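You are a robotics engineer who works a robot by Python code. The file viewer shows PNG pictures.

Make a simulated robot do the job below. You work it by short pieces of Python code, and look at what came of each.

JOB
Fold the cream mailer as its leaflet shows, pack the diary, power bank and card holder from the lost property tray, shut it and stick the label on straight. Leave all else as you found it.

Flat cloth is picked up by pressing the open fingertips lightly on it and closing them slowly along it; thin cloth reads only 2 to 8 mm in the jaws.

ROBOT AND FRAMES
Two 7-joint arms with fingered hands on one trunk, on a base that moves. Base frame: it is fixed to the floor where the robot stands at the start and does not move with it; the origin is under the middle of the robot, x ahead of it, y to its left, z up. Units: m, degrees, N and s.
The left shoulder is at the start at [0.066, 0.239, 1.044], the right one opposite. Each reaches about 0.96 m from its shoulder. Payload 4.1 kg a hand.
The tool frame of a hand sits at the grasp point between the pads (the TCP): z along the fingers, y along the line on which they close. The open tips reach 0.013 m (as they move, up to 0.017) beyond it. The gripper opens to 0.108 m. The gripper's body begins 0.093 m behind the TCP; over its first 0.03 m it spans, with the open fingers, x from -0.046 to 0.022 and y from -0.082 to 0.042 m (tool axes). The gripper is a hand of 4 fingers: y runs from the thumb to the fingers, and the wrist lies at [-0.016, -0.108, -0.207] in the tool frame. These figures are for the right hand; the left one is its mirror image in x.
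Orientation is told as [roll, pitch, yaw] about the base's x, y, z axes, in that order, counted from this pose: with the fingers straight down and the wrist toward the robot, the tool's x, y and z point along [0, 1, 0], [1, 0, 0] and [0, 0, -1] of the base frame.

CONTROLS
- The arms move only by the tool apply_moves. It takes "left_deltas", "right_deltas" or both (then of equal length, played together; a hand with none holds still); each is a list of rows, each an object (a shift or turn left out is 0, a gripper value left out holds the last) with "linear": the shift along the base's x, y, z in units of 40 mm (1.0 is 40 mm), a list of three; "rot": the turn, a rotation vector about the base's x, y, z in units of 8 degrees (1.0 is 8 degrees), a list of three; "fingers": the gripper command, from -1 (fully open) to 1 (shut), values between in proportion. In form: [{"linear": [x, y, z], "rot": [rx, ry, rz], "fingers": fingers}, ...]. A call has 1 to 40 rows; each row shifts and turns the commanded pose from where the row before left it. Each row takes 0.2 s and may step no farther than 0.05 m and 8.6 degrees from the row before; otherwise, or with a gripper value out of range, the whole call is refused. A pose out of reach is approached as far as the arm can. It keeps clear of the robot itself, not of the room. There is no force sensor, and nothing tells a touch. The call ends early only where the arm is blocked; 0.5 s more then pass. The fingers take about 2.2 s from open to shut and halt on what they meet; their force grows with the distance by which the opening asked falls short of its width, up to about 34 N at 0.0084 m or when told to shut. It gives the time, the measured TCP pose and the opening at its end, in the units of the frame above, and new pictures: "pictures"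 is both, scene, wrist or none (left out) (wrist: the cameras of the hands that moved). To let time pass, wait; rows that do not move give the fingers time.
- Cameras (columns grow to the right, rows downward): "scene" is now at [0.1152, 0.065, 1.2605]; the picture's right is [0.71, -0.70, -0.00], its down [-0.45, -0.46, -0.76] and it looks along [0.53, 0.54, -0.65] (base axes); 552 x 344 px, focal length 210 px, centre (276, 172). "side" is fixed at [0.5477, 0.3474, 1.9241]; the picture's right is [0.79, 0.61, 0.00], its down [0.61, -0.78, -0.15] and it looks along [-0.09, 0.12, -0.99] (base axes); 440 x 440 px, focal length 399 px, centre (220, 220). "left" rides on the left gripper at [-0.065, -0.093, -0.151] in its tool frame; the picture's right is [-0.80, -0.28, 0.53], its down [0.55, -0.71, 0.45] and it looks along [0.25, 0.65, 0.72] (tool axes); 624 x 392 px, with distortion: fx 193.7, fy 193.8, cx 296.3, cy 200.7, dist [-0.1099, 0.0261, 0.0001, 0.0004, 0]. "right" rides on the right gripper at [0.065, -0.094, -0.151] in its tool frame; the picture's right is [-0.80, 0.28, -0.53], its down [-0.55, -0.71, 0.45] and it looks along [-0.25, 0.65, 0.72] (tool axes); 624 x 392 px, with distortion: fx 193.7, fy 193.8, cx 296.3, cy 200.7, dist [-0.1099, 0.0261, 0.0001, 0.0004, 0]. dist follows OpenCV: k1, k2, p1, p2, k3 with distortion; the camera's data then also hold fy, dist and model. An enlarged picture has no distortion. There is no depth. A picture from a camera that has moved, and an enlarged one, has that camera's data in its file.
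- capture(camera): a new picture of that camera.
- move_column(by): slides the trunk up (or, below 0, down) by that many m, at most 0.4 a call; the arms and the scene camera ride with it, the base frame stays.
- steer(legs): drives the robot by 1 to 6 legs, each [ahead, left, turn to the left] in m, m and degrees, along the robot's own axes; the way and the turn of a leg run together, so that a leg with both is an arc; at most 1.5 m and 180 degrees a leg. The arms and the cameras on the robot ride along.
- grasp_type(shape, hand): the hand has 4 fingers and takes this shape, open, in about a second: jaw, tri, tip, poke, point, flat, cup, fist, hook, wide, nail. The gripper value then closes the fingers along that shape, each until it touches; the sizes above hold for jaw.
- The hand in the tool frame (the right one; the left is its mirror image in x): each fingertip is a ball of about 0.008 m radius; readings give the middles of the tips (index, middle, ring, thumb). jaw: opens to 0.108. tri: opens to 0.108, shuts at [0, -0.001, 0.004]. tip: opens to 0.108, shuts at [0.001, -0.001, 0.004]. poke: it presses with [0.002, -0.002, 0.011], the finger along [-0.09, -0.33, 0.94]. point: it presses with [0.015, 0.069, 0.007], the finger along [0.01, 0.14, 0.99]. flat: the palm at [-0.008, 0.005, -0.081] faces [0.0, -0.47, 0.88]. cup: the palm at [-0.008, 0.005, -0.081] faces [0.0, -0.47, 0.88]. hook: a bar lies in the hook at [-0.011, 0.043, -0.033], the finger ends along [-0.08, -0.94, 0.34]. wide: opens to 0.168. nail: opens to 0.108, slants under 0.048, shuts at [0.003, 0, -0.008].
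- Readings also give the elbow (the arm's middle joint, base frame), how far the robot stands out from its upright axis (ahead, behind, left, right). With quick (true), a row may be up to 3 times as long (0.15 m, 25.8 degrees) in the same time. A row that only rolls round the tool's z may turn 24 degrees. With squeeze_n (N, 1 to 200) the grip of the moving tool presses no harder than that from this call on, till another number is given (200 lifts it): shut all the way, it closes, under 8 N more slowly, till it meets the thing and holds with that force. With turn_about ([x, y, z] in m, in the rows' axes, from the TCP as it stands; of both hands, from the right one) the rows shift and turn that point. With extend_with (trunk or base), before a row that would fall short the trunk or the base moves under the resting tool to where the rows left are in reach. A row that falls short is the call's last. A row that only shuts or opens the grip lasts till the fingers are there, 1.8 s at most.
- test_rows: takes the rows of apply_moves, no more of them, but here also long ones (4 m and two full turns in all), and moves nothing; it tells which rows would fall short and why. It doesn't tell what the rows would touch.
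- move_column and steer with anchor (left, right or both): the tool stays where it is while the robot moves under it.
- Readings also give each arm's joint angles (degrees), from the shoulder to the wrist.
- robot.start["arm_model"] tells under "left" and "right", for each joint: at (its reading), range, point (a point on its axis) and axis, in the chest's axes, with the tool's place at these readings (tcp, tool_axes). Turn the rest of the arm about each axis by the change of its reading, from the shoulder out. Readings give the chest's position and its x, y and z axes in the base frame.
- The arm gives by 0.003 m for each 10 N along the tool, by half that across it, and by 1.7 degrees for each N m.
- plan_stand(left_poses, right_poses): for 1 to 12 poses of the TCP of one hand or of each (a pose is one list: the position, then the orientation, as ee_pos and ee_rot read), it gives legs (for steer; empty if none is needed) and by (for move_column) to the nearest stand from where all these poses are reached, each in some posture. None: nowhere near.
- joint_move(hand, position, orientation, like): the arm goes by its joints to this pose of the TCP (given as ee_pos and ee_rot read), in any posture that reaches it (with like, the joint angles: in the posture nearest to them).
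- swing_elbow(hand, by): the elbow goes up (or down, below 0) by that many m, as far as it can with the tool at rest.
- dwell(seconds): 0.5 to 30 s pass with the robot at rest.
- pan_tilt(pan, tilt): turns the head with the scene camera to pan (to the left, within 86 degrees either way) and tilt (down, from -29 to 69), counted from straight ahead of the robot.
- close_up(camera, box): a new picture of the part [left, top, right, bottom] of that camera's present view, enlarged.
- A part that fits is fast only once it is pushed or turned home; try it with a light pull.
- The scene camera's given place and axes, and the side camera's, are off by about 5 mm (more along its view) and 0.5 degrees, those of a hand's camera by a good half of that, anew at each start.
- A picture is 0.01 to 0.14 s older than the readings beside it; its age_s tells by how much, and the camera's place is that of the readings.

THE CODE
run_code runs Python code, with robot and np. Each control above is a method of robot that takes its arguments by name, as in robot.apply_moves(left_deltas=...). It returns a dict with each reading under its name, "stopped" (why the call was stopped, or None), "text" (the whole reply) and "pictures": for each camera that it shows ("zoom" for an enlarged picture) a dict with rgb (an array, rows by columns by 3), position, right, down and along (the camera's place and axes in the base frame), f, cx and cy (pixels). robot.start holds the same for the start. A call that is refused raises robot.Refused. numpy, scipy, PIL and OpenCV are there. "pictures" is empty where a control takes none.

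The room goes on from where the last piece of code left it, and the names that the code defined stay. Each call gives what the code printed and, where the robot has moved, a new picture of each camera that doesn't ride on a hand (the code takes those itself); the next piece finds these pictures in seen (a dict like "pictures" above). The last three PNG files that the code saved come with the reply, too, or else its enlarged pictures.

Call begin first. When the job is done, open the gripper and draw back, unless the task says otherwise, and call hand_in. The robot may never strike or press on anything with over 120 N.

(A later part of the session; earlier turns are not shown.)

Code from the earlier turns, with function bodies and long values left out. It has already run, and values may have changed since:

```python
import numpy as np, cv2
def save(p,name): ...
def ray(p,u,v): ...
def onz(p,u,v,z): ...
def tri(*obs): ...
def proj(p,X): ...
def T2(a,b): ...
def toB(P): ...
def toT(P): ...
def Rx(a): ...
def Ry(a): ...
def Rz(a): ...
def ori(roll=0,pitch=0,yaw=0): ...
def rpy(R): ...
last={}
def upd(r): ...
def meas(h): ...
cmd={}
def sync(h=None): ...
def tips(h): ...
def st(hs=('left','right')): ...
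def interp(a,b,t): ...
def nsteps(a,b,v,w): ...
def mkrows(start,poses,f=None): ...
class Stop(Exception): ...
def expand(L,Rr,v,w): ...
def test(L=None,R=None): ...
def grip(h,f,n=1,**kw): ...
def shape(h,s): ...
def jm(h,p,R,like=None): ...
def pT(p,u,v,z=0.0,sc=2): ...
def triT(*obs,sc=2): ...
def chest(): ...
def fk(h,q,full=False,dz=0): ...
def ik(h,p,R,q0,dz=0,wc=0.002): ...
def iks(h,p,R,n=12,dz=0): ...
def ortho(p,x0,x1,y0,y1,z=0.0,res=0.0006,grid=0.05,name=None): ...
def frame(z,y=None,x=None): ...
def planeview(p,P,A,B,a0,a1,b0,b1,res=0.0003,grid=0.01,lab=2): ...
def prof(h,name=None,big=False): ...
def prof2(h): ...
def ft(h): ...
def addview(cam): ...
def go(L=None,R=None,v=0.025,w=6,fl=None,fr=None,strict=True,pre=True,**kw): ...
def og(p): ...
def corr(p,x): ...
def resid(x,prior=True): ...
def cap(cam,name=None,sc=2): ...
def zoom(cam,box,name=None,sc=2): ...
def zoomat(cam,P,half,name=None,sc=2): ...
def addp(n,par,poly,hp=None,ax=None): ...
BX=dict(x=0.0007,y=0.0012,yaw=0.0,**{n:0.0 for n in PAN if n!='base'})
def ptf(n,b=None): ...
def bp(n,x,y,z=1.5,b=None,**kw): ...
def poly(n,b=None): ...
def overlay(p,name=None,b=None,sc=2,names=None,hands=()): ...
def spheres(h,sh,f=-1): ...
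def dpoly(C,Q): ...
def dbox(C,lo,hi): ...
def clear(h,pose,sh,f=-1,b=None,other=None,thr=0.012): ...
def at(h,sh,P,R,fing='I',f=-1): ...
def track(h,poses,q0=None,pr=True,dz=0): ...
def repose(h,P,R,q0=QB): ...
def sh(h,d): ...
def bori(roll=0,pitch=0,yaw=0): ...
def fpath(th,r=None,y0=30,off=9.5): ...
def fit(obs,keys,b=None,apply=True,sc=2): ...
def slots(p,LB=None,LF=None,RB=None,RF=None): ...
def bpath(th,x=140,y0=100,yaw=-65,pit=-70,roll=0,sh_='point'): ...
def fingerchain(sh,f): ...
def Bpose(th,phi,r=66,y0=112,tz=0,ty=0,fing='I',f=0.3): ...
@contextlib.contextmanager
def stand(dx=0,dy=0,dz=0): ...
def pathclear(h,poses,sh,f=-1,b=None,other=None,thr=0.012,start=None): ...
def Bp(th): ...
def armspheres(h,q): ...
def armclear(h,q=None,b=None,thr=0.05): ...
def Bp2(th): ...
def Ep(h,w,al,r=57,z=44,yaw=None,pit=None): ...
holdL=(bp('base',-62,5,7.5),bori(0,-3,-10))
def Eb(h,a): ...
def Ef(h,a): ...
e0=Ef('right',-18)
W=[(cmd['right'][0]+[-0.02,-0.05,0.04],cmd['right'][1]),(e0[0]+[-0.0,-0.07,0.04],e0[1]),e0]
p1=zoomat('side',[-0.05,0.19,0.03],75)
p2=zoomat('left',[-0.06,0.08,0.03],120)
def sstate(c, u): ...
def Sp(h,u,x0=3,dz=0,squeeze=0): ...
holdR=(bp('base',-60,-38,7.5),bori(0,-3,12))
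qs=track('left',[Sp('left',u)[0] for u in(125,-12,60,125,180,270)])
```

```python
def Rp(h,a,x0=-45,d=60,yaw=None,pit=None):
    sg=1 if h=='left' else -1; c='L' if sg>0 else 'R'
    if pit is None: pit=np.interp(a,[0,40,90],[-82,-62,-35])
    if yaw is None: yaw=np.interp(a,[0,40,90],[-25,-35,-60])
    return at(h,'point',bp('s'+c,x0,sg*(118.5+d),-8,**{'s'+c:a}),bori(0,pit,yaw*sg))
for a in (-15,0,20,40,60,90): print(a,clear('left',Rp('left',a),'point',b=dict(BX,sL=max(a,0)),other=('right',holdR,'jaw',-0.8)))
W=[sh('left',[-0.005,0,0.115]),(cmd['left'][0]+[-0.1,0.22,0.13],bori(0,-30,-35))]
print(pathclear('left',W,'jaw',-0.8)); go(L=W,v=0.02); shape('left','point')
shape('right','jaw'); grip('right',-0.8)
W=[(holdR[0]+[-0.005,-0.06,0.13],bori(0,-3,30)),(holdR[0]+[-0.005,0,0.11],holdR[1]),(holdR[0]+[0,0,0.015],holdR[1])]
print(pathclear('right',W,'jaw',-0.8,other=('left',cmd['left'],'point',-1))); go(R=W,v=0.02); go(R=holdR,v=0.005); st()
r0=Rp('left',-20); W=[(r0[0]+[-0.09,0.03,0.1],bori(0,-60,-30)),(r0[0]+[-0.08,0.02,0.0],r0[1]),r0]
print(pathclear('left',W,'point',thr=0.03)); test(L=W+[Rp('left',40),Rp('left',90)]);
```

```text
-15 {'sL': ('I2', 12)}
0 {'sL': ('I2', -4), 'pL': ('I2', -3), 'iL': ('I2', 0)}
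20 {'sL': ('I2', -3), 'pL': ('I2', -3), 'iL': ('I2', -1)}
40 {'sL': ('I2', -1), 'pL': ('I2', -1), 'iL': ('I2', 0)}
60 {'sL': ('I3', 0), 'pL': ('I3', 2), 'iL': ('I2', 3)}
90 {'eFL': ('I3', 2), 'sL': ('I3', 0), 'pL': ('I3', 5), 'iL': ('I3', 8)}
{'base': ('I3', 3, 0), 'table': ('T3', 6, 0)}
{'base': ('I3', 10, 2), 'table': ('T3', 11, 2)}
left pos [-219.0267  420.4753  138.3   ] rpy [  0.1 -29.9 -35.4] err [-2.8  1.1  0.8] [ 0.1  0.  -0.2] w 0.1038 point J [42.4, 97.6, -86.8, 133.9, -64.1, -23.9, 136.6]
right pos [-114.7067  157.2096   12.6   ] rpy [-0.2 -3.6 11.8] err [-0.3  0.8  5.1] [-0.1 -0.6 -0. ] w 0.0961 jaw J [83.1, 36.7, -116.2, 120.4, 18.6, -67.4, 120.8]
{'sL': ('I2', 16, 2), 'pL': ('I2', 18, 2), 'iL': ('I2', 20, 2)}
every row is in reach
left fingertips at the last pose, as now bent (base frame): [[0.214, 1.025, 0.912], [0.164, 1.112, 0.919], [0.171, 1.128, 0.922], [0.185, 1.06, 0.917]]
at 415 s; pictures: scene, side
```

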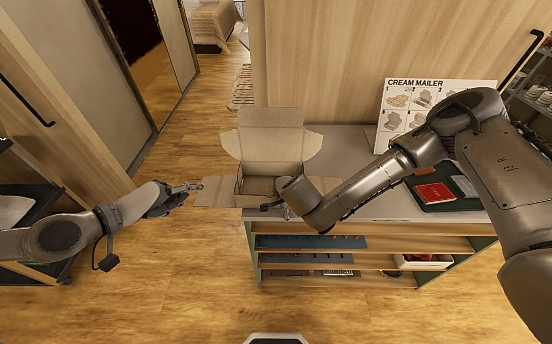

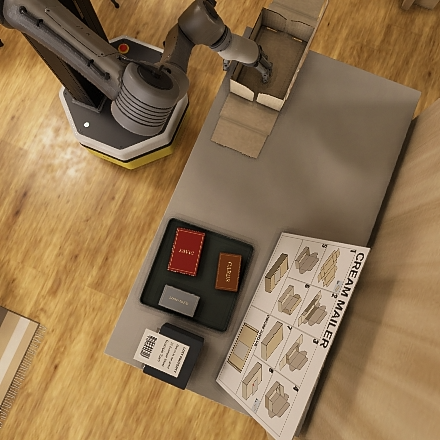

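```python
go(L=W[:2],v=0.025); go(L=W[2],v=0.015)
go(L=[Rp('left',a) for a in range(-10,51,10)],v=0.007,w=4); st()
overlay(zoomat('scene',[-0.06,0.3,0.04],80),'a.png',b=dict(BX,sL=50))
go(L=[Rp('left',a) for a in (60,70,80,86,90)],v=0.007,w=4); st()
overlay(zoomat('scene',[-0.06,0.3,0.04],80),'b.png',b=dict(BX,sL=90)); overlay(zoomat('right',[-0.06,0.3,0.06],170),'c.png',b=dict(BX,sL=90));
```

```text
PRETEST ['left hand would fall short: row 4, 5, 6 (row 4: joint 7 at its end (1 is at the shoulder); short by 0.009 m and 0.0 degrees; another posture of the arm reaches the last pose; with extend_with the robot looks for a place from which the rows are in reach)']
Traceback (most recent call last):
  File "code71", line 1, in <module>
    go(L=W[:2],v=0.025); go(L=W[2],v=0.015)
                         ~~^^^^^^^^^^^^^^^^
  File "code23", line 8, in go
    if bad: print('PRETEST',bad); raise Stop('pretest')
                                  ^^^^^^^^^^^^^^^^^^^^^
Stop: pretest
at 418 s; pictures: scene, side
```

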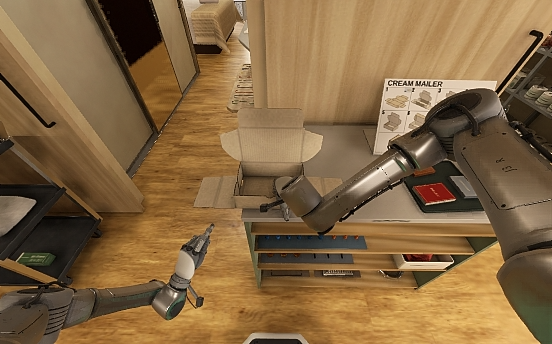

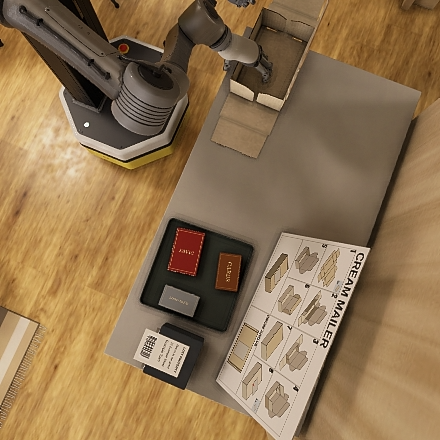

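```python
st(['left']); o=iks('left',*cmd['left'],n=14)
```

```text
left pos [-182.4306  405.6293  -95.7   ] rpy [  0.4 -82.2 -25.6] err [-1.6  2.1 -0.4] [-0.  -0.2 -0. ] w 0.1038 point J [20.3, 43.2, -85.4, 60.3, -111.7, -92.0, 172.3]
[ -9.  23. -32.  74.  16.  64.   2.] margin 46 elbow [-0.64  0.54  0.04]
[-11.  10. -12.  68. -10.  66.  18.] margin 33 elbow [-0.65  0.47  0.02]
[ 19.  45. -91.  83.  69.  90. -30.] margin 25 elbow [-0.48  0.65  0.12]
[ -9.  -3.  11.  63. -36.  74.  32.] margin 20 elbow [-0.62  0.4   0.01]
[ -10.   -4.   28.   80.  131.  -74. -125.] margin 19 elbow [-0.63  0.4   0.01]
[  -0.   35.  -37.   65. -152.  -71. -172.] margin 0 elbow [-0.58  0.61  0.07]
[  22.   43.  -90.   60. -108.  -94.  172.] margin 0 elbow [-0.45  0.64  0.12]
at 418 s; pictures: none, as the robot has not moved
```

```python
Pf=[-0.30,0.60,-0.02]; Rf=bori(0,-75,-20)
test(L=(Pf,Rf)); go(L=(Pf,Rf)); st(['left'])
repose('left',Pf,Rf,[-9,40,-32,74,16,64,2]); st(['left'])
go(L=W[1]); st(['left']); test(L=[W[2]]+[Rp('left',a) for a in range(0,91,15)]);
```

```text
left hand would fall short: row 2 (row 2: joint 6, 7 at its end (1 is at the shoulder); short by 0.021 m and 1.0 degrees; another posture of the arm reaches the last pose; with extend_with the robot looks for a place from which the rows are in reach)
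left fingertips at the last pose, as now bent (base frame): [[-0.037, 1.225, 0.897], [-0.111, 1.258, 0.84], [-0.118, 1.274, 0.838], [-0.073, 1.232, 0.871]]
PRETEST ['left hand would fall short: row 10 (row 10: joint 6, 7 at its end (1 is at the shoulder); short by 0.022 m and 1.0 degrees; another posture of the arm reaches the last pose; with extend_with the robot looks for a place from which the rows are in reach)']
Traceback (most recent call last):
  File "code73", line 2, in <module>
    test(L=(Pf,Rf)); go(L=(Pf,Rf)); st(['left'])
                     ~~^^^^^^^^^^^
  File "code23", line 8, in go
    if bad: print('PRETEST',bad); raise Stop('pretest')
                                  ^^^^^^^^^^^^^^^^^^^^^
Stop: pretest
at 418 s; pictures: scene, side
```

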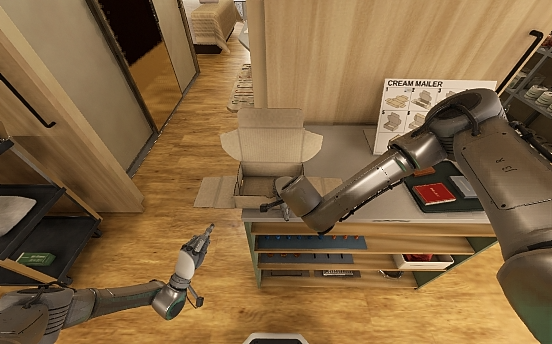

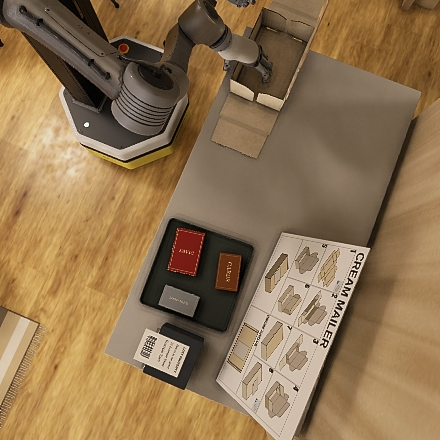

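```python
Pf=[-0.28,0.56,0.05]; Rf=bori(0,-50,-20)
go(L=[([-0.24,0.44,-0.02],bori(0,-62,-28)),(Pf,Rf)]); st(['left'])
repose('left',[-0.28,0.56,0.02],bori(0,-70,-20),[-9,40,-32,90,16,50,2]); st(['left'])
go(L=W[1]); st(['left']); test(L=[W[2]]+[Rp('left',a) for a in range(0,91,15)]);
```

```text
left pos [-283.0062  562.237    51.    ] rpy [ -0.3 -49.8 -20. ] err [-3.   2.2  1. ] [-0.1  0.3 -0. ] w 0.1038 point J [19.7, 93.7, -92.8, 112.3, -99.1, -67.7, 165.9]
[-31.  58. -29. 112.  46.  53. -12.] 0.0 32
Traceback (most recent call last):
  File "code74", line 3, in <module>
    repose('left',[-0.28,0.56,0.02],bori(0,-70,-20),[-9,40,-32,90,16,50,2]); st(['left'])
    ~~~~~~^^^^^^^^^^^^^^^^^^^^^^^^^^^^^^^^^^^^^^^^^^^^^^^^^^^^^^^^^^^^^^^^^
  File "code30", line 4, in repose
    return jm(h,P,R,like=q)
  File "code9", line 77, in jm
    r=upd(robot.joint_move(hand=h,position=[float(x) for x in toB(p)],orientation=[float(x) for x in rpy(RT@R)],**kw))
          ~~~~~~~~~~~~~~~~^^^^^^^^^^^^^^^^^^^^^^^^^^^^^^^^^^^^^^^^^^^^^^^^^^^^^^^^^^^^^^^^^^^^^^^^^^^^^^^^^^^^^^^^^^^
Refused: it found no way there; nothing moved
at 420 s; pictures: scene, side
```

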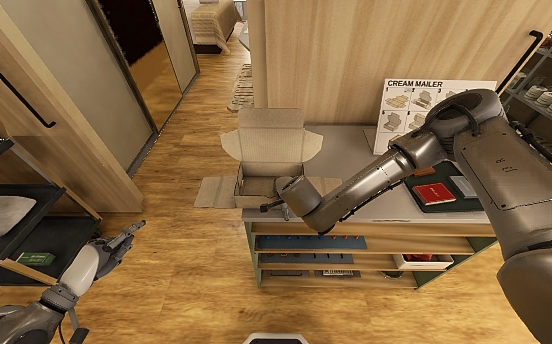

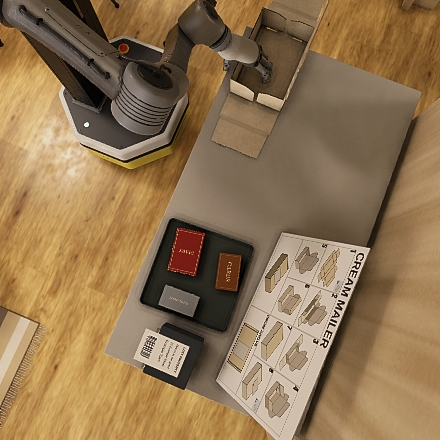

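```python
print(toT(last['left_elbow']))
r=upd(robot.swing_elbow(hand='left',by=-0.2)); print(toT(last['left_elbow'])); st(['left'])
for tgt in [([-0.25,0.52,0.05],bori(0,-35,-45)),([-0.25,0.52,0.05],bori(0,-55,-55))]:
    track('left',[tgt,W[0],W[1],W[2],Rp('left',40),Rp('left',90)]); print()
```

```text
[-0.5553  0.7916  0.3998]
[-0.6446  0.7919  0.3648]
left pos [-282.5495  562.0102   50.9   ] rpy [ -0.4 -50.  -20. ] err [-2.5  2.   0.9] [-0.2  0.1 -0.1] w 0.1038 point J [-23.0, 86.9, -37.6, 111.5, -109.4, -50.3, 171.2]
Traceback (most recent call last):
  File "code75", line 4, in <module>
    track('left',[tgt,W[0],W[1],W[2],Rp('left',40),Rp('left',90)]); print()
    ~~~~~^^^^^^^^^^^^^^^^^^^^^^^^^^^^^^^^^^^^^^^^^^^^^^^^^^^^^^^^^
  File "code29", line 8, in track
    if pr: print(P[0].round(3),rpy(P[1]).round(0),q.round(0),'minmargin',round(mm),'err',round(ee,3),'elb',fk(h,q,True,dz)[2][3].round(2))
                 ^^^^^^^^^^
AttributeError: 'list' object has no attribute 'round'. Did you mean: 'count'?
at 422 s; pictures: scene, side
```

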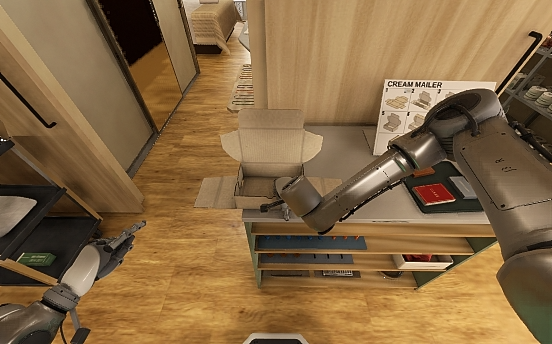

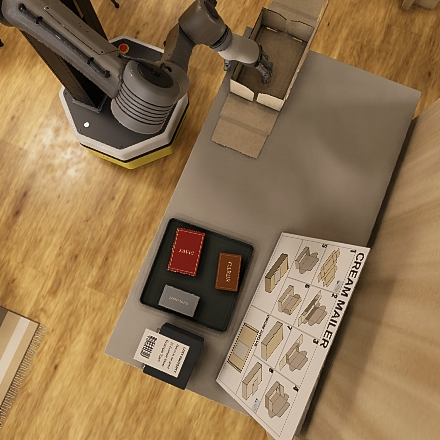

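```python
def jpath(h,qt,n=8,q0=None):
    q0=np.array(last[h+'_joint angles'] if q0 is None else q0); return [fk(h,q0+(np.array(qt)-q0)*k/n) for k in range(1,n+1)]
Wj=jpath('left',[-25,62,-32,118,-10,-25,45])
for P in Wj: print(P[0].round(2),rpy(P[1]).round())
print(pathclear('left',Wj,'point',thr=0.06))
go(L=Wj); st(['left'])
track('left',[W[0],W[1],W[2],Rp('left',40),Rp('left',90)]);
```

```text
[-0.27  0.58  0.04] [  7. -46. -17.]
[-0.26  0.6   0.02] [ 13. -41. -14.]
[-0.26  0.61 -0.01] [ 16. -34. -13.]
[-0.26  0.62 -0.03] [ 18. -26. -12.]
[-0.27  0.62 -0.06] [ 18. -19. -13.]
[-0.29  0.61 -0.08] [ 16. -12. -15.]
[-0.3   0.59 -0.1 ] [ 13.  -8. -20.]
[-0.31  0.57 -0.12] [ 10.  -6. -25.]
{}
left pos [-308.8073  567.9557 -117.8   ] rpy [ 10.   -6.6 -24.7] err [-1.9  2.2  0.1] [ 0.1 -0.2  0. ] w 0.1038 point J [-11.5, 76.5, -53.4, 113.3, -41.5, -24.9, 90.2]
[-0.191  0.414  0.005] [ -0. -60. -30.] [  27.   69.  -88.  100. -102.  -62.  161.] minmargin 11 err 0.0 elb [-0.47  0.75  0.26]
[-0.181  0.404 -0.095] [  0. -82. -25.] [  25.   42.  -95.   58. -104.  -96.  172.] minmargin 0 err 0.0 elb [-0.44  0.63  0.13]
[-0.101  0.384 -0.095] [  0. -82. -25.] [  35.   37. -106.   52.  -90.  -95.  172.] minmargin 0 err 0.123 elb [-0.38  0.6   0.14]
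[-0.116  0.396 -0.027] [ -0. -62. -35.] [  43.   59. -104.   82.  -99.  -69.  172.] minmargin 0 err 0.004 elb [-0.38  0.7   0.25]
[-0.113  0.378  0.022] [  0. -35. -60.] [  85.   58. -144.   99.  -90.  -52.  172.] minmargin 0 err 0.352 elb [-0.28  0.65  0.44]
at 426 s; pictures: scene, side
```

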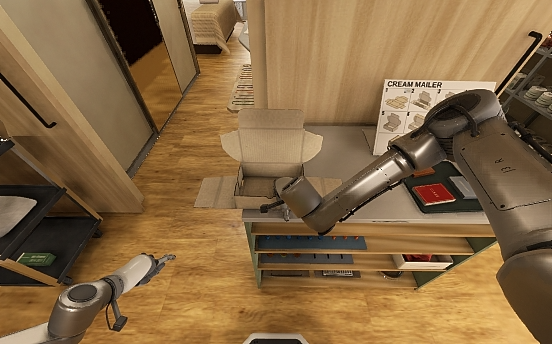

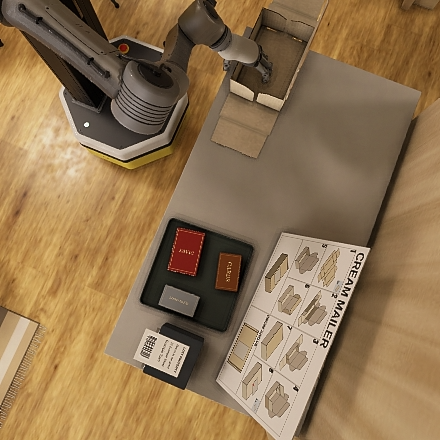

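```python
try:
    repose('left',[-0.27,0.54,-0.12],bori(0,-70,-25),[-20,30,-30,85,10,55,5])
except robot.Refused as ex: print(ex)
st(['left'])
track('left',[W[1],W[2],Rp('left',40),Rp('left',90)]);
```

```text
[-19.  38. -30.  76.  19.  65.   9.] 0.0 47
it found no way there; nothing moved
left pos [-308.8073  567.9557 -117.8   ] rpy [ 10.   -6.6 -24.7] err [-1.9  2.2  0.1] [ 0.1 -0.2  0. ] w 0.1038 point J [-11.5, 76.5, -53.4, 113.3, -41.5, -24.9, 90.2]
[-0.181  0.404 -0.095] [  0. -82. -25.] [  25.   42.  -95.   58. -104.  -96.  172.] minmargin 0 err 0.0 elb [-0.44  0.63  0.13]
[-0.101  0.384 -0.095] [  0. -82. -25.] [  35.   37. -106.   52.  -90.  -95.  172.] minmargin 0 err 0.123 elb [-0.38  0.6   0.14]
[-0.116  0.396 -0.027] [ -0. -62. -35.] [  43.   59. -104.   82.  -99.  -69.  172.] minmargin 0 err 0.004 elb [-0.38  0.7   0.25]
[-0.113  0.378  0.022] [  0. -35. -60.] [  85.   58. -144.   99.  -90.  -52.  172.] minmargin 0 err 0.352 elb [-0.28  0.65  0.44]
at 426 s; pictures: scene, side
```

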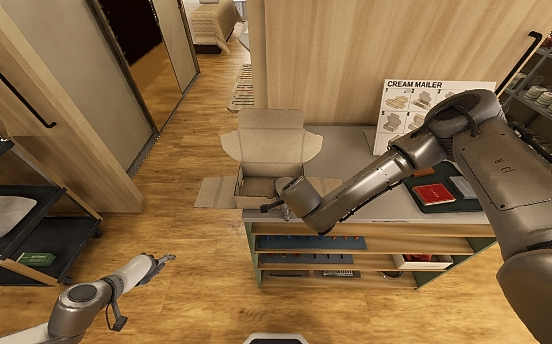

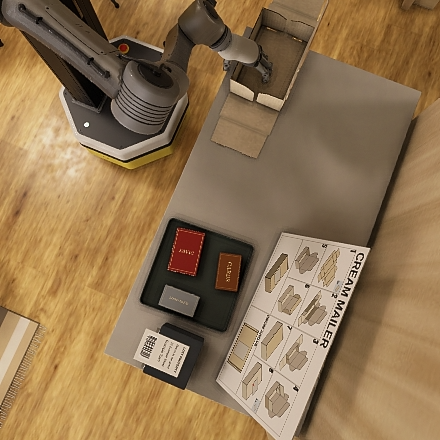

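```python
r=upd(robot.swing_elbow(hand='left',by=-0.2)); print(toT(last['left_elbow'])); st(['left'])
q,e,m=ik('left',np.array([-0.27,0.52,-0.12]),bori(0,-70,-25),np.array([-25,25,-10,85,-10,55,20.]),wc=0.0002); print(q)
Wj=jpath('left',q)
for P in Wj: print(P[0].round(2),rpy(P[1]).round())
print(pathclear('left',Wj,'point',thr=0.06))
go(L=Wj); st(['left'])
track('left',[W[1],W[2],Rp('left',40),Rp('left',90)]);
```

```text
[-0.7767  0.5564  0.0888]
left pos [-308.4548  567.3427 -117.7   ] rpy [  9.9  -6.7 -24.8] err [-1.6  1.6  0.2] [-0.  -0.2 -0.1] w 0.1038 point J [-30.3, 24.9, 0.3, 126.5, 31.4, -50.4, -24.5]
[-21.5431  27.1446 -16.9758  74.6565   1.0186  62.4145  19.0742]
[-0.28  0.58 -0.13] [ 11. -15. -19.]
[-0.25  0.59 -0.13] [ 12. -23. -16.]
[-0.23  0.59 -0.14] [ 12. -31. -14.]
[-0.22  0.59 -0.14] [ 11. -40. -14.]
[-0.22  0.58 -0.13] [ 10. -48. -15.]
[-0.23  0.56 -0.13] [  8. -56. -18.]
[-0.24  0.54 -0.12] [  5. -63. -22.]
[-0.27  0.52 -0.12] [ -0. -70. -25.]
{}
left pos [-272.8496  520.034  -119.4   ] rpy [ -0.4 -70.1 -24.8] err [-2.8  0.   0.6] [-0.2 -0.   0. ] w 0.1038 point J [-15.9, 46.0, -45.1, 83.3, 35.5, 66.3, -5.0]
[-0.181  0.404 -0.095] [  0. -82. -25.] [ -6.  29. -42.  76.  28.  66.  -6.] minmargin 49 err 0.0 elb [-0.62  0.58  0.05]
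[-0.101  0.384 -0.095] [  0. -82. -25.] [  4.  25. -43.  66.  31.  64.  -5.] minmargin 48 err 0.0 elb [-0.55  0.55  0.04]
[-0.116  0.396 -0.027] [ -0. -62. -35.] [ -3.  41. -37. 100.  30.  27.   2.] minmargin 44 err 0.0 elb [-0.6   0.65  0.1 ]
[-0.113  0.378  0.022] [  0. -35. -60.] [ 21.  63. -55.  99. -16.  21.  66.] minmargin 43 err 0.0 elb [-0.48  0.73  0.23]
at 432 s; pictures: scene, side
```

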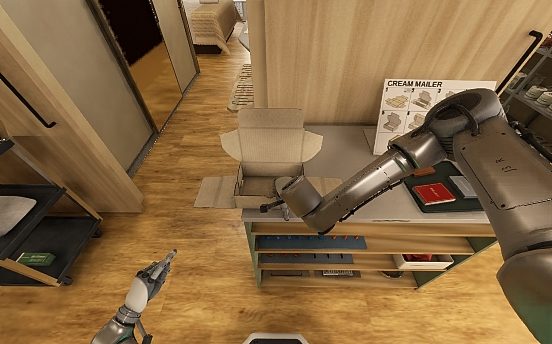

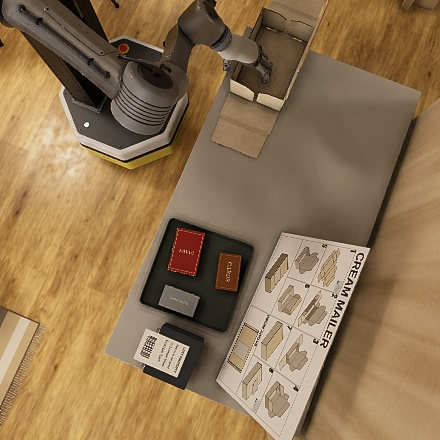

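```python
print(pathclear('left',W[1:],'point',thr=0.03))
go(L=W[1],v=0.025); go(L=W[2],v=0.015)
go(L=[Rp('left',a) for a in range(-10,51,10)],v=0.007,w=4); st()
overlay(zoomat('scene',[-0.06,0.3,0.04],80),'a.png',b=dict(BX,sL=50))
go(L=[Rp('left',a) for a in (60,70,80,86,90)],v=0.007,w=4); st()
overlay(zoomat('scene',[-0.06,0.3,0.04],80),'b.png',b=dict(BX,sL=90)); overlay(zoomat('right',[-0.06,0.3,0.06],170),'c.png',b=dict(BX,sL=90));
```

```text
{'sL': ('I2', 16, 1), 'pL': ('I2', 18, 1), 'iL': ('I2', 20, 1)}
left pos [-119.3363  396.477   -14.2   ] rpy [  0.1 -56.4 -40.3] err [-1.7  2.2  1.2] [ 0.2  0.1 -0. ] w 0.0 point J [0.2, 50.9, -41.7, 106.9, 40.2, 21.4, -2.7]
right pos [-115.1557  157.8487   10.5   ] rpy [-0.2 -3.5 11.8] err [-0.8  1.5  3. ] [-0.1 -0.5 -0. ] w 0.0969 jaw J [83.0, 36.4, -116.6, 120.0, 18.2, -67.2, 121.2]
left pos [-116.4626  381.4081   22.6   ] rpy [  0.1 -35.1 -60.1] err [-3.   3.3  0.1] [-0.  -0.1  0.1] w 0.0 point J [33.2, 71.7, -73.8, 111.9, 35.7, 14.1, 20.2]
right pos [-115.4009  157.7077   11.    ] rpy [-0.3 -3.5 11.7] err [-1.   1.3  3.5] [-0.2 -0.6 -0.1] w 0.0973 jaw J [83.0, 36.4, -116.6, 120.2, 18.3, -67.5, 121.3]
at 441 s; pictures: scene, side, a.png, b.png, c.png
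```

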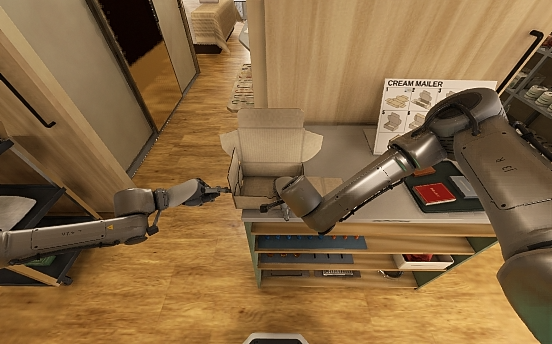

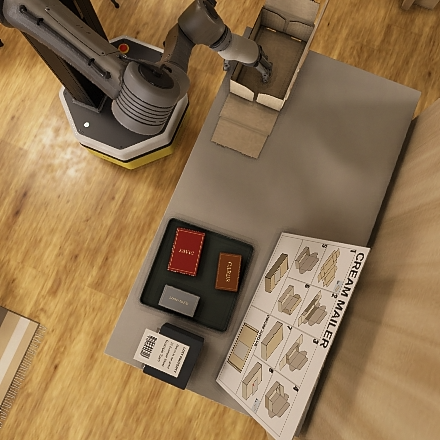

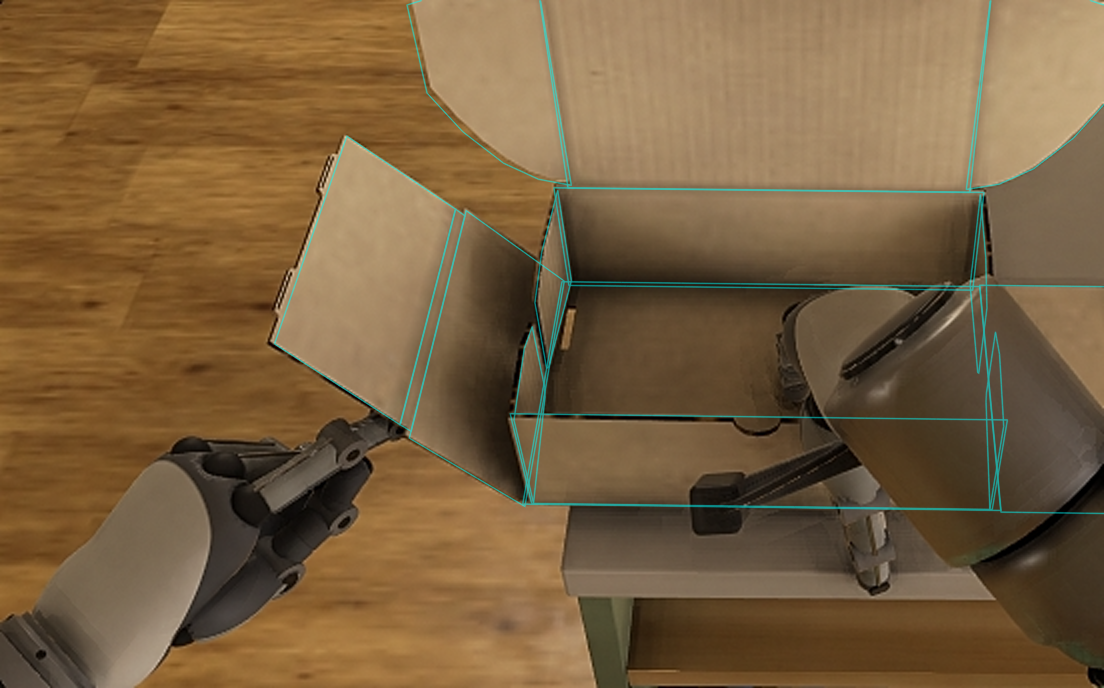

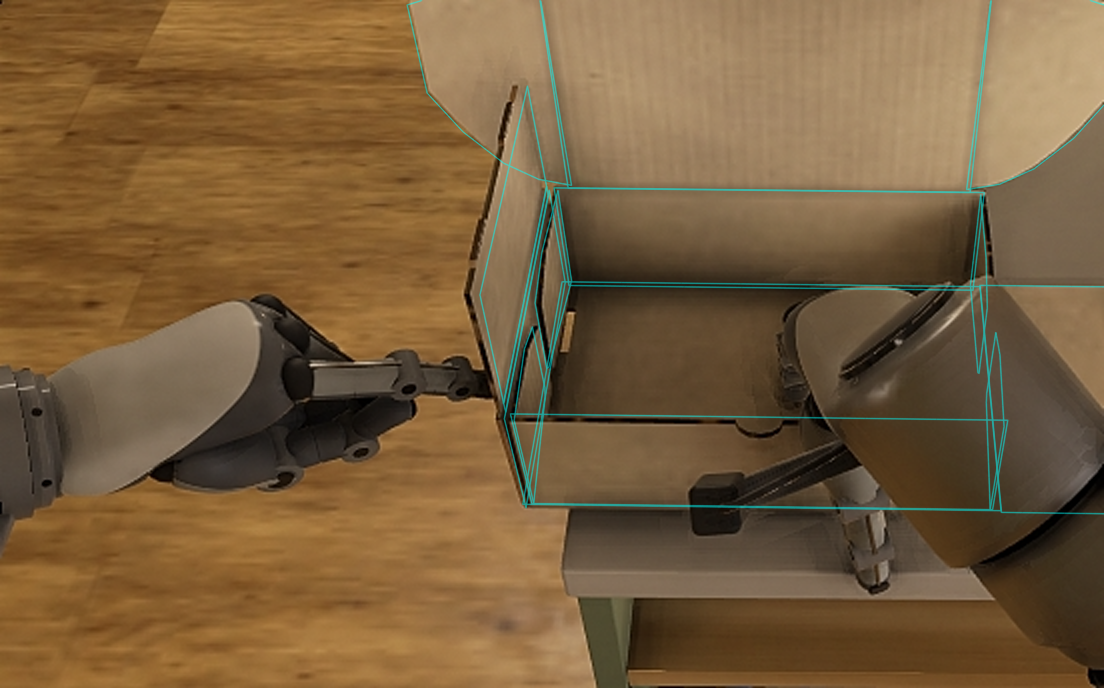

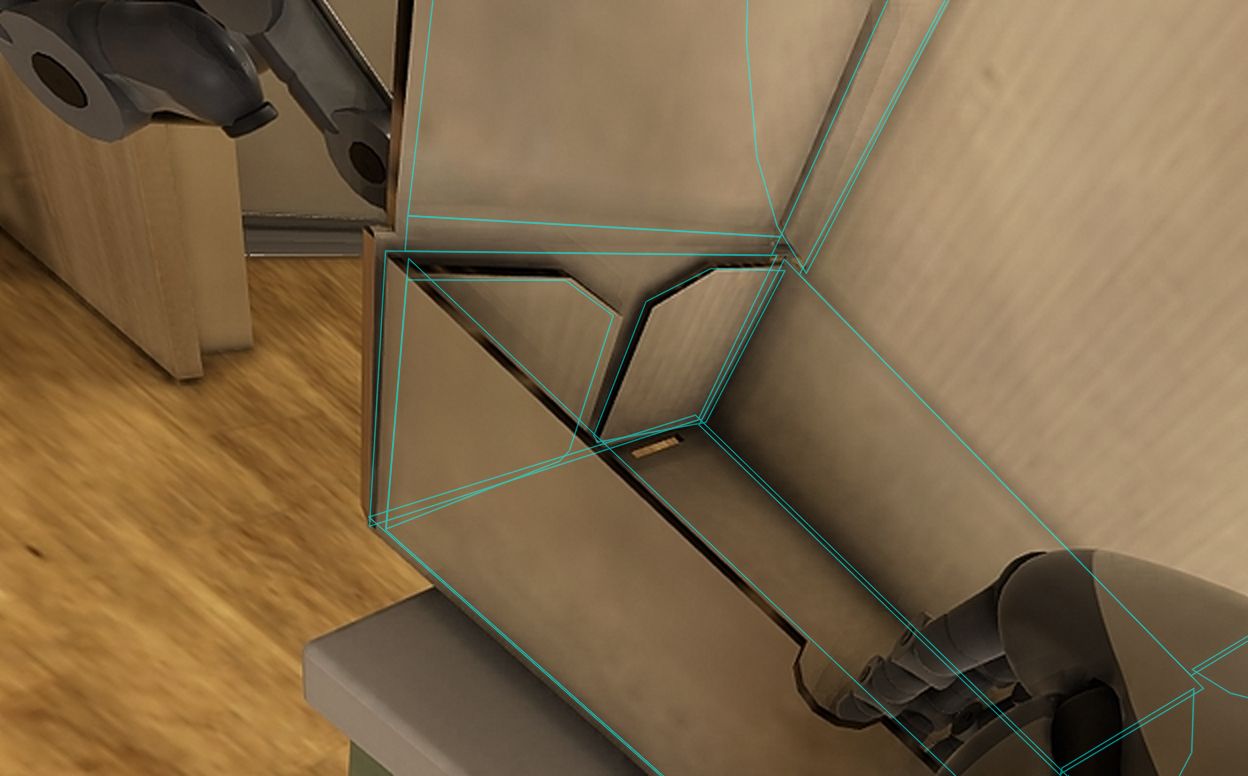

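```python
go(L=[Rp('left',a) for a in (80,70,60,50,40)],v=0.009,w=5)
go(L=sh('left',[-0.06,0.09,0.0]),v=0.02)
BX.update(sL=48)
shape('left','jaw'); grip('left',-0.15)
def Sp2(h,u,**k):
    P,f,b=Sp(h,u,**k)
    if u<125:
        sg=1 if h=='left' else -1
        tip=P[0]+P[1]@(np.array(fingerchain('jaw',f)['M'][3])*[-sg,1,1]/1000)
        P=at(h,'jaw',tip,bori(0,np.interp(u,[40,125],[-52,-42]),-sg*np.interp(u,[40,110],[65,90])),'M',f)
    return P,f,b
P0=Sp2('left',42)[0]; W=[(P0[0]+[-0.04,0.05,-0.02],P0[1]),P0]
print(pathclear('left',W,'jaw',-0.15,thr=0.03))
for u in (66,80,100): P,f,b=Sp2('left',u); print(u,clear('left',P,'jaw',f,b=b))
overlay(zoomat('scene',[-0.06,0.3,0.04],80),'a.png')
test(L=W+[Sp2('left',u)[0] for u in (66,100,125,175,210,270)]);
```

```text
{'iL': ('M2', 18, 1)}
66 {'iL': ('M2', -5)}
80 {'iL': ('I3', -3)}
100 {'iL': ('I3', -1)}
every row is in reach
left fingertips at the last pose, as now bent (base frame): [[0.255, 0.985, 0.872], [0.273, 0.99, 0.872], [0.29, 0.992, 0.876], [0.248, 1.061, 0.885]]
at 448 s; pictures: scene, side, a.png
```

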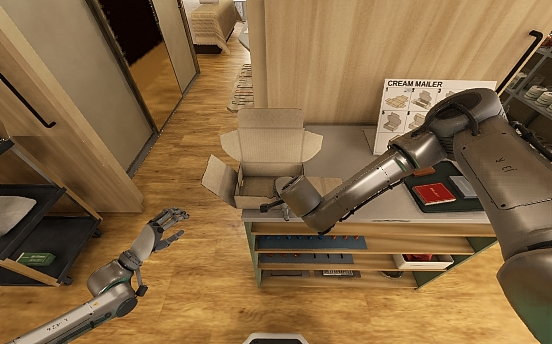

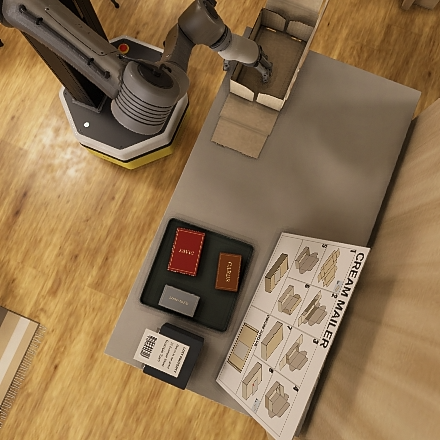

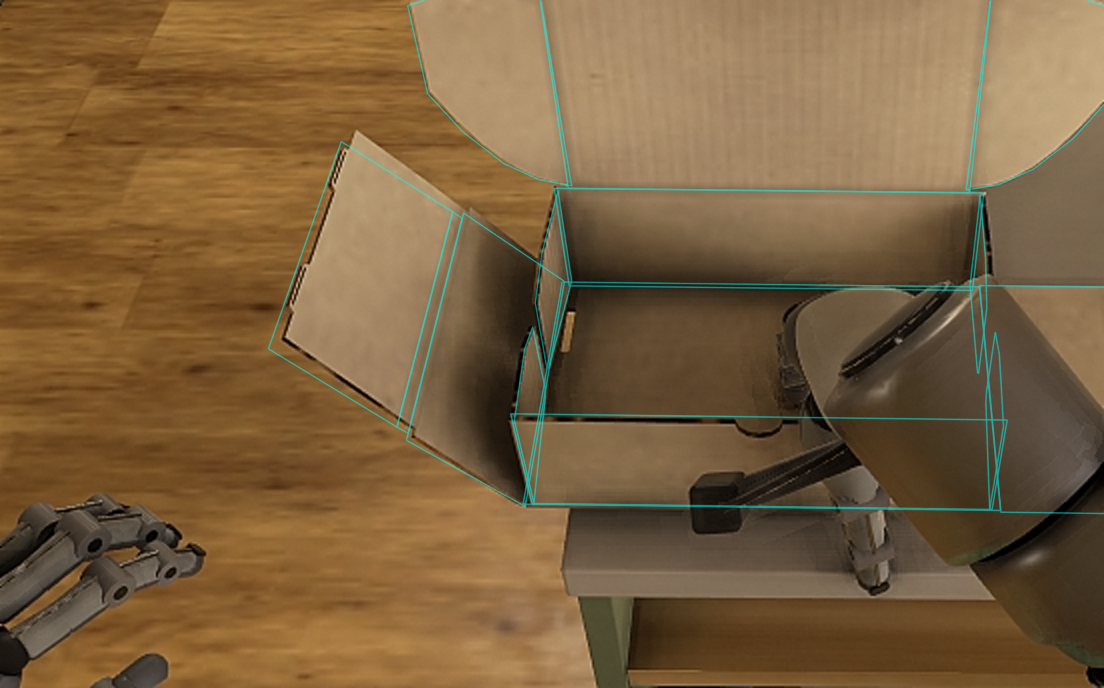

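```python
go(L=W,v=0.02)
go(L=[Sp2('left',u)[0] for u in (55,66,80,90,100,110,125,135)],v=0.008,w=4); st()
overlay(zoomat('scene',[-0.06,0.3,0.06],80),'a.png',b=Sp('left',135)[2])
go(L=[Sp2('left',u)[0] for u in (145,155,165,174)],v=0.006,w=3); st(); print(tips('left')*1000)
overlay(zoomat('scene',[-0.06,0.3,0.06],70),'b.png',b=Sp('left',174)[2]); overlay(zoomat('right',[-0.06,0.3,0.06],150),'c.png',b=Sp('left',174)[2]);
```

```text
left pos [-61.8006 315.2853 102.6   ] rpy [ -0.2 -39.2 -90.2] err [-0.9  2.2  0.3] [-0.2  0.2 -0.1] w 0.0613 jaw J [56.8, 59.3, -84.9, 81.5, -1.5, 52.9, 61.0]
right pos [-115.2783  157.7782   10.9   ] rpy [-0.2 -3.7 11.8] err [-0.9  1.4  3.4] [-0.1 -0.7 -0. ] w 0.097 jaw J [83.2, 36.5, -116.5, 120.5, 18.2, -67.7, 121.3]
left pos [-63.4721 294.5032  82.    ] rpy [  0.  -27.4 -90.5] err [-2.6  1.8  2.4] [-0.1  0.  -0.3] w 0.0621 jaw J [63.6, 58.1, -91.7, 84.0, -9.2, 44.0, 68.5]
right pos [-115.568   157.8563   10.7   ] rpy [-0.3 -3.6 11.7] err [-1.2  1.5  3.2] [-0.2 -0.6 -0.1] w 0.0969 jaw J [83.2, 36.5, -116.5, 120.5, 18.3, -67.6, 121.3]
[[-73.0972 257.2983  95.2456]
 [-54.0815 259.0099  95.1735]
 [-36.0823 258.8422 100.5856]
 [-59.7744 328.6075  61.1521]]
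at 458 s; pictures: scene, side, a.png, b.png, c.png
```

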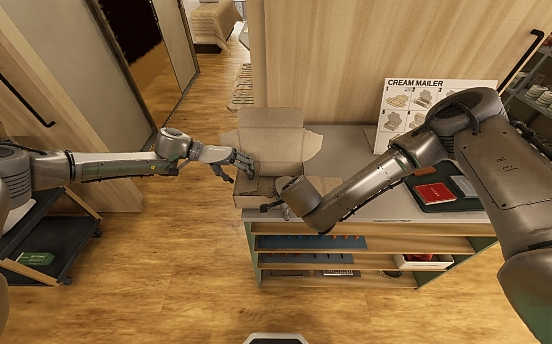

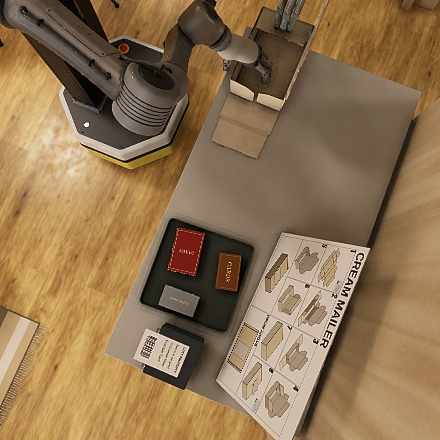

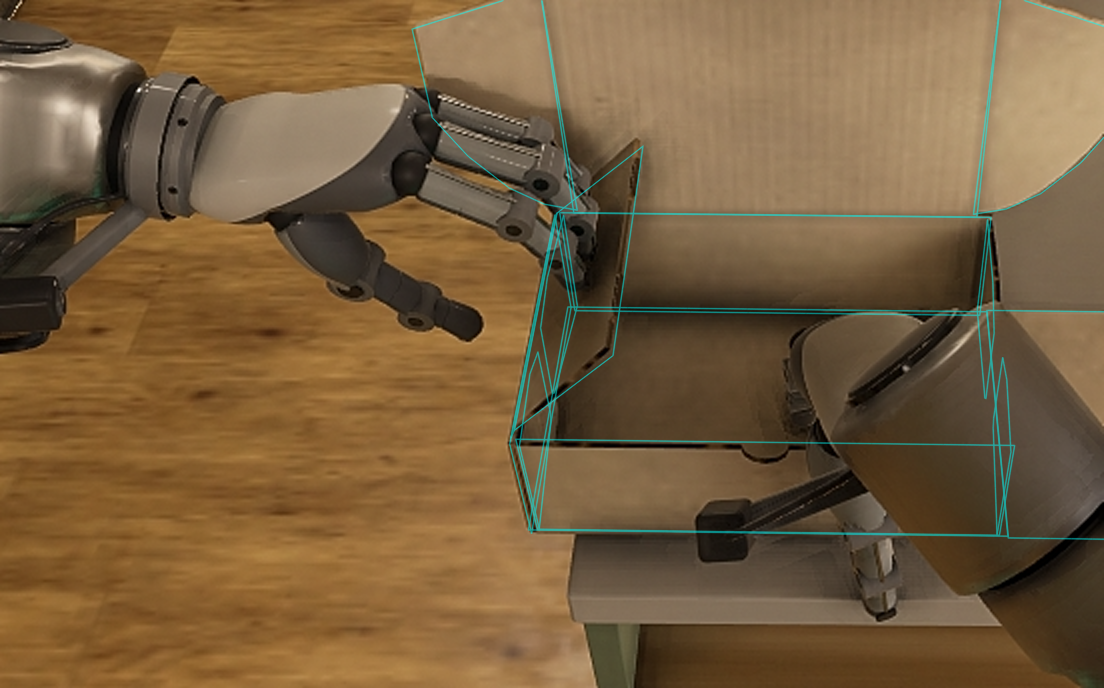

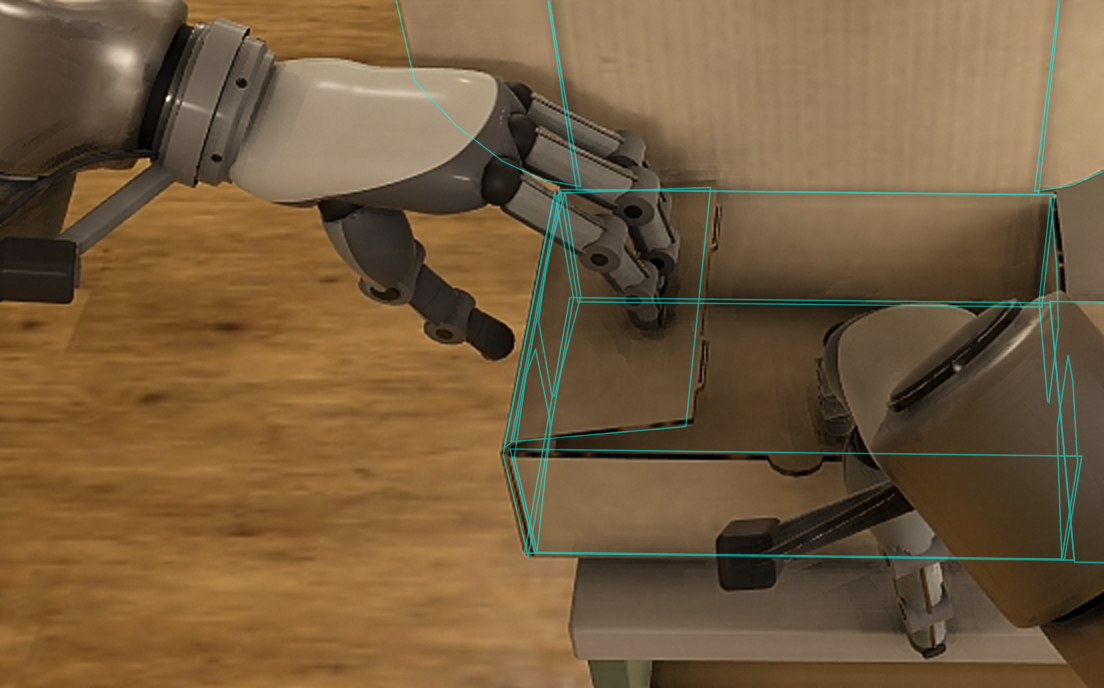

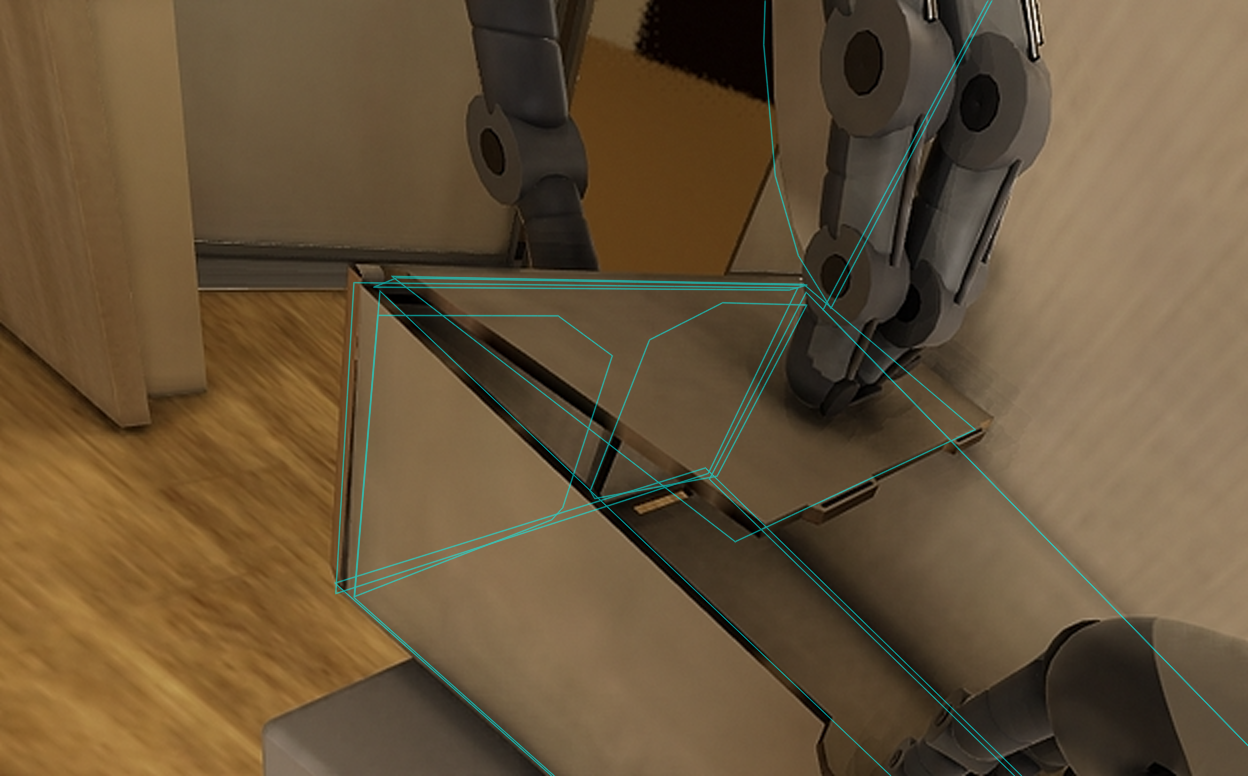

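```python
def gof(h,seq,n=2,**kw):
    poses=[];fs=[];a=cmd[h]
    for P,f in seq:
        k=max(n,nsteps(a,P,0.008,4))
        for j in range(k): poses.append(interp(a,P,(j+1)/k)); fs.append(f if j==k//2 or (k==1) else None)
        a=P
    rows=mkrows(cmd[h],poses,fs)
    t=robot.test_rows(**{h+'_deltas':rows}); bad=[t[k] for k in t if 'fall short' in k]
    if bad: print(bad); raise Stop('pretest')
    r=upd(robot.apply_moves(**{h+'_deltas':rows},**kw)); bad=[k for k in r if 'reach' in k]
    if r['stopped'] or bad: print('STOPPED',r['stopped'],bad); sync(); raise Stop('x')
    cmd[h]=poses[-1]; return r
def Sq(h,u,dy=0):
    P,f,b=Sp(h,u); return (P[0]+[0,dy,0],P[1]),f
gof('left',[Sq('left',u,-0.001) for u in (190,205,215,225,233,240)],n=3); st(); print(tips('left')*1000)
overlay(zoomat('scene',[-0.06,0.3,0.05],55),'b.png',b=Sp('left',240)[2]); overlay(zoomat('right',[-0.06,0.3,0.05],130),'c.png',b=Sp('left',240)[2]);
```

```text
left pos [-60.5329 297.3353  42.9   ] rpy [  0.2   0.6 -90.5] err [0.4 1.1 2.8] [-0.1 -0.2 -0.3] w 0.0303 jaw J [84.3, 52.0, -115.1, 84.9, -26.5, 33.1, 91.9]
right pos [-115.3488  157.9008   10.8   ] rpy [-0.3 -3.6 11.7] err [-1.   1.5  3.3] [-0.2 -0.6 -0.1] w 0.097 jaw J [83.2, 36.5, -116.5, 120.5, 18.3, -67.6, 121.2]
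[[-69.2027 276.0598  38.0465]
 [-51.1163 274.5971  38.4961]
 [-33.2407 273.4944  42.9488]
 [-59.3426 318.2476  40.9225]]
at 462 s; pictures: scene, side, b.png, c.png
```

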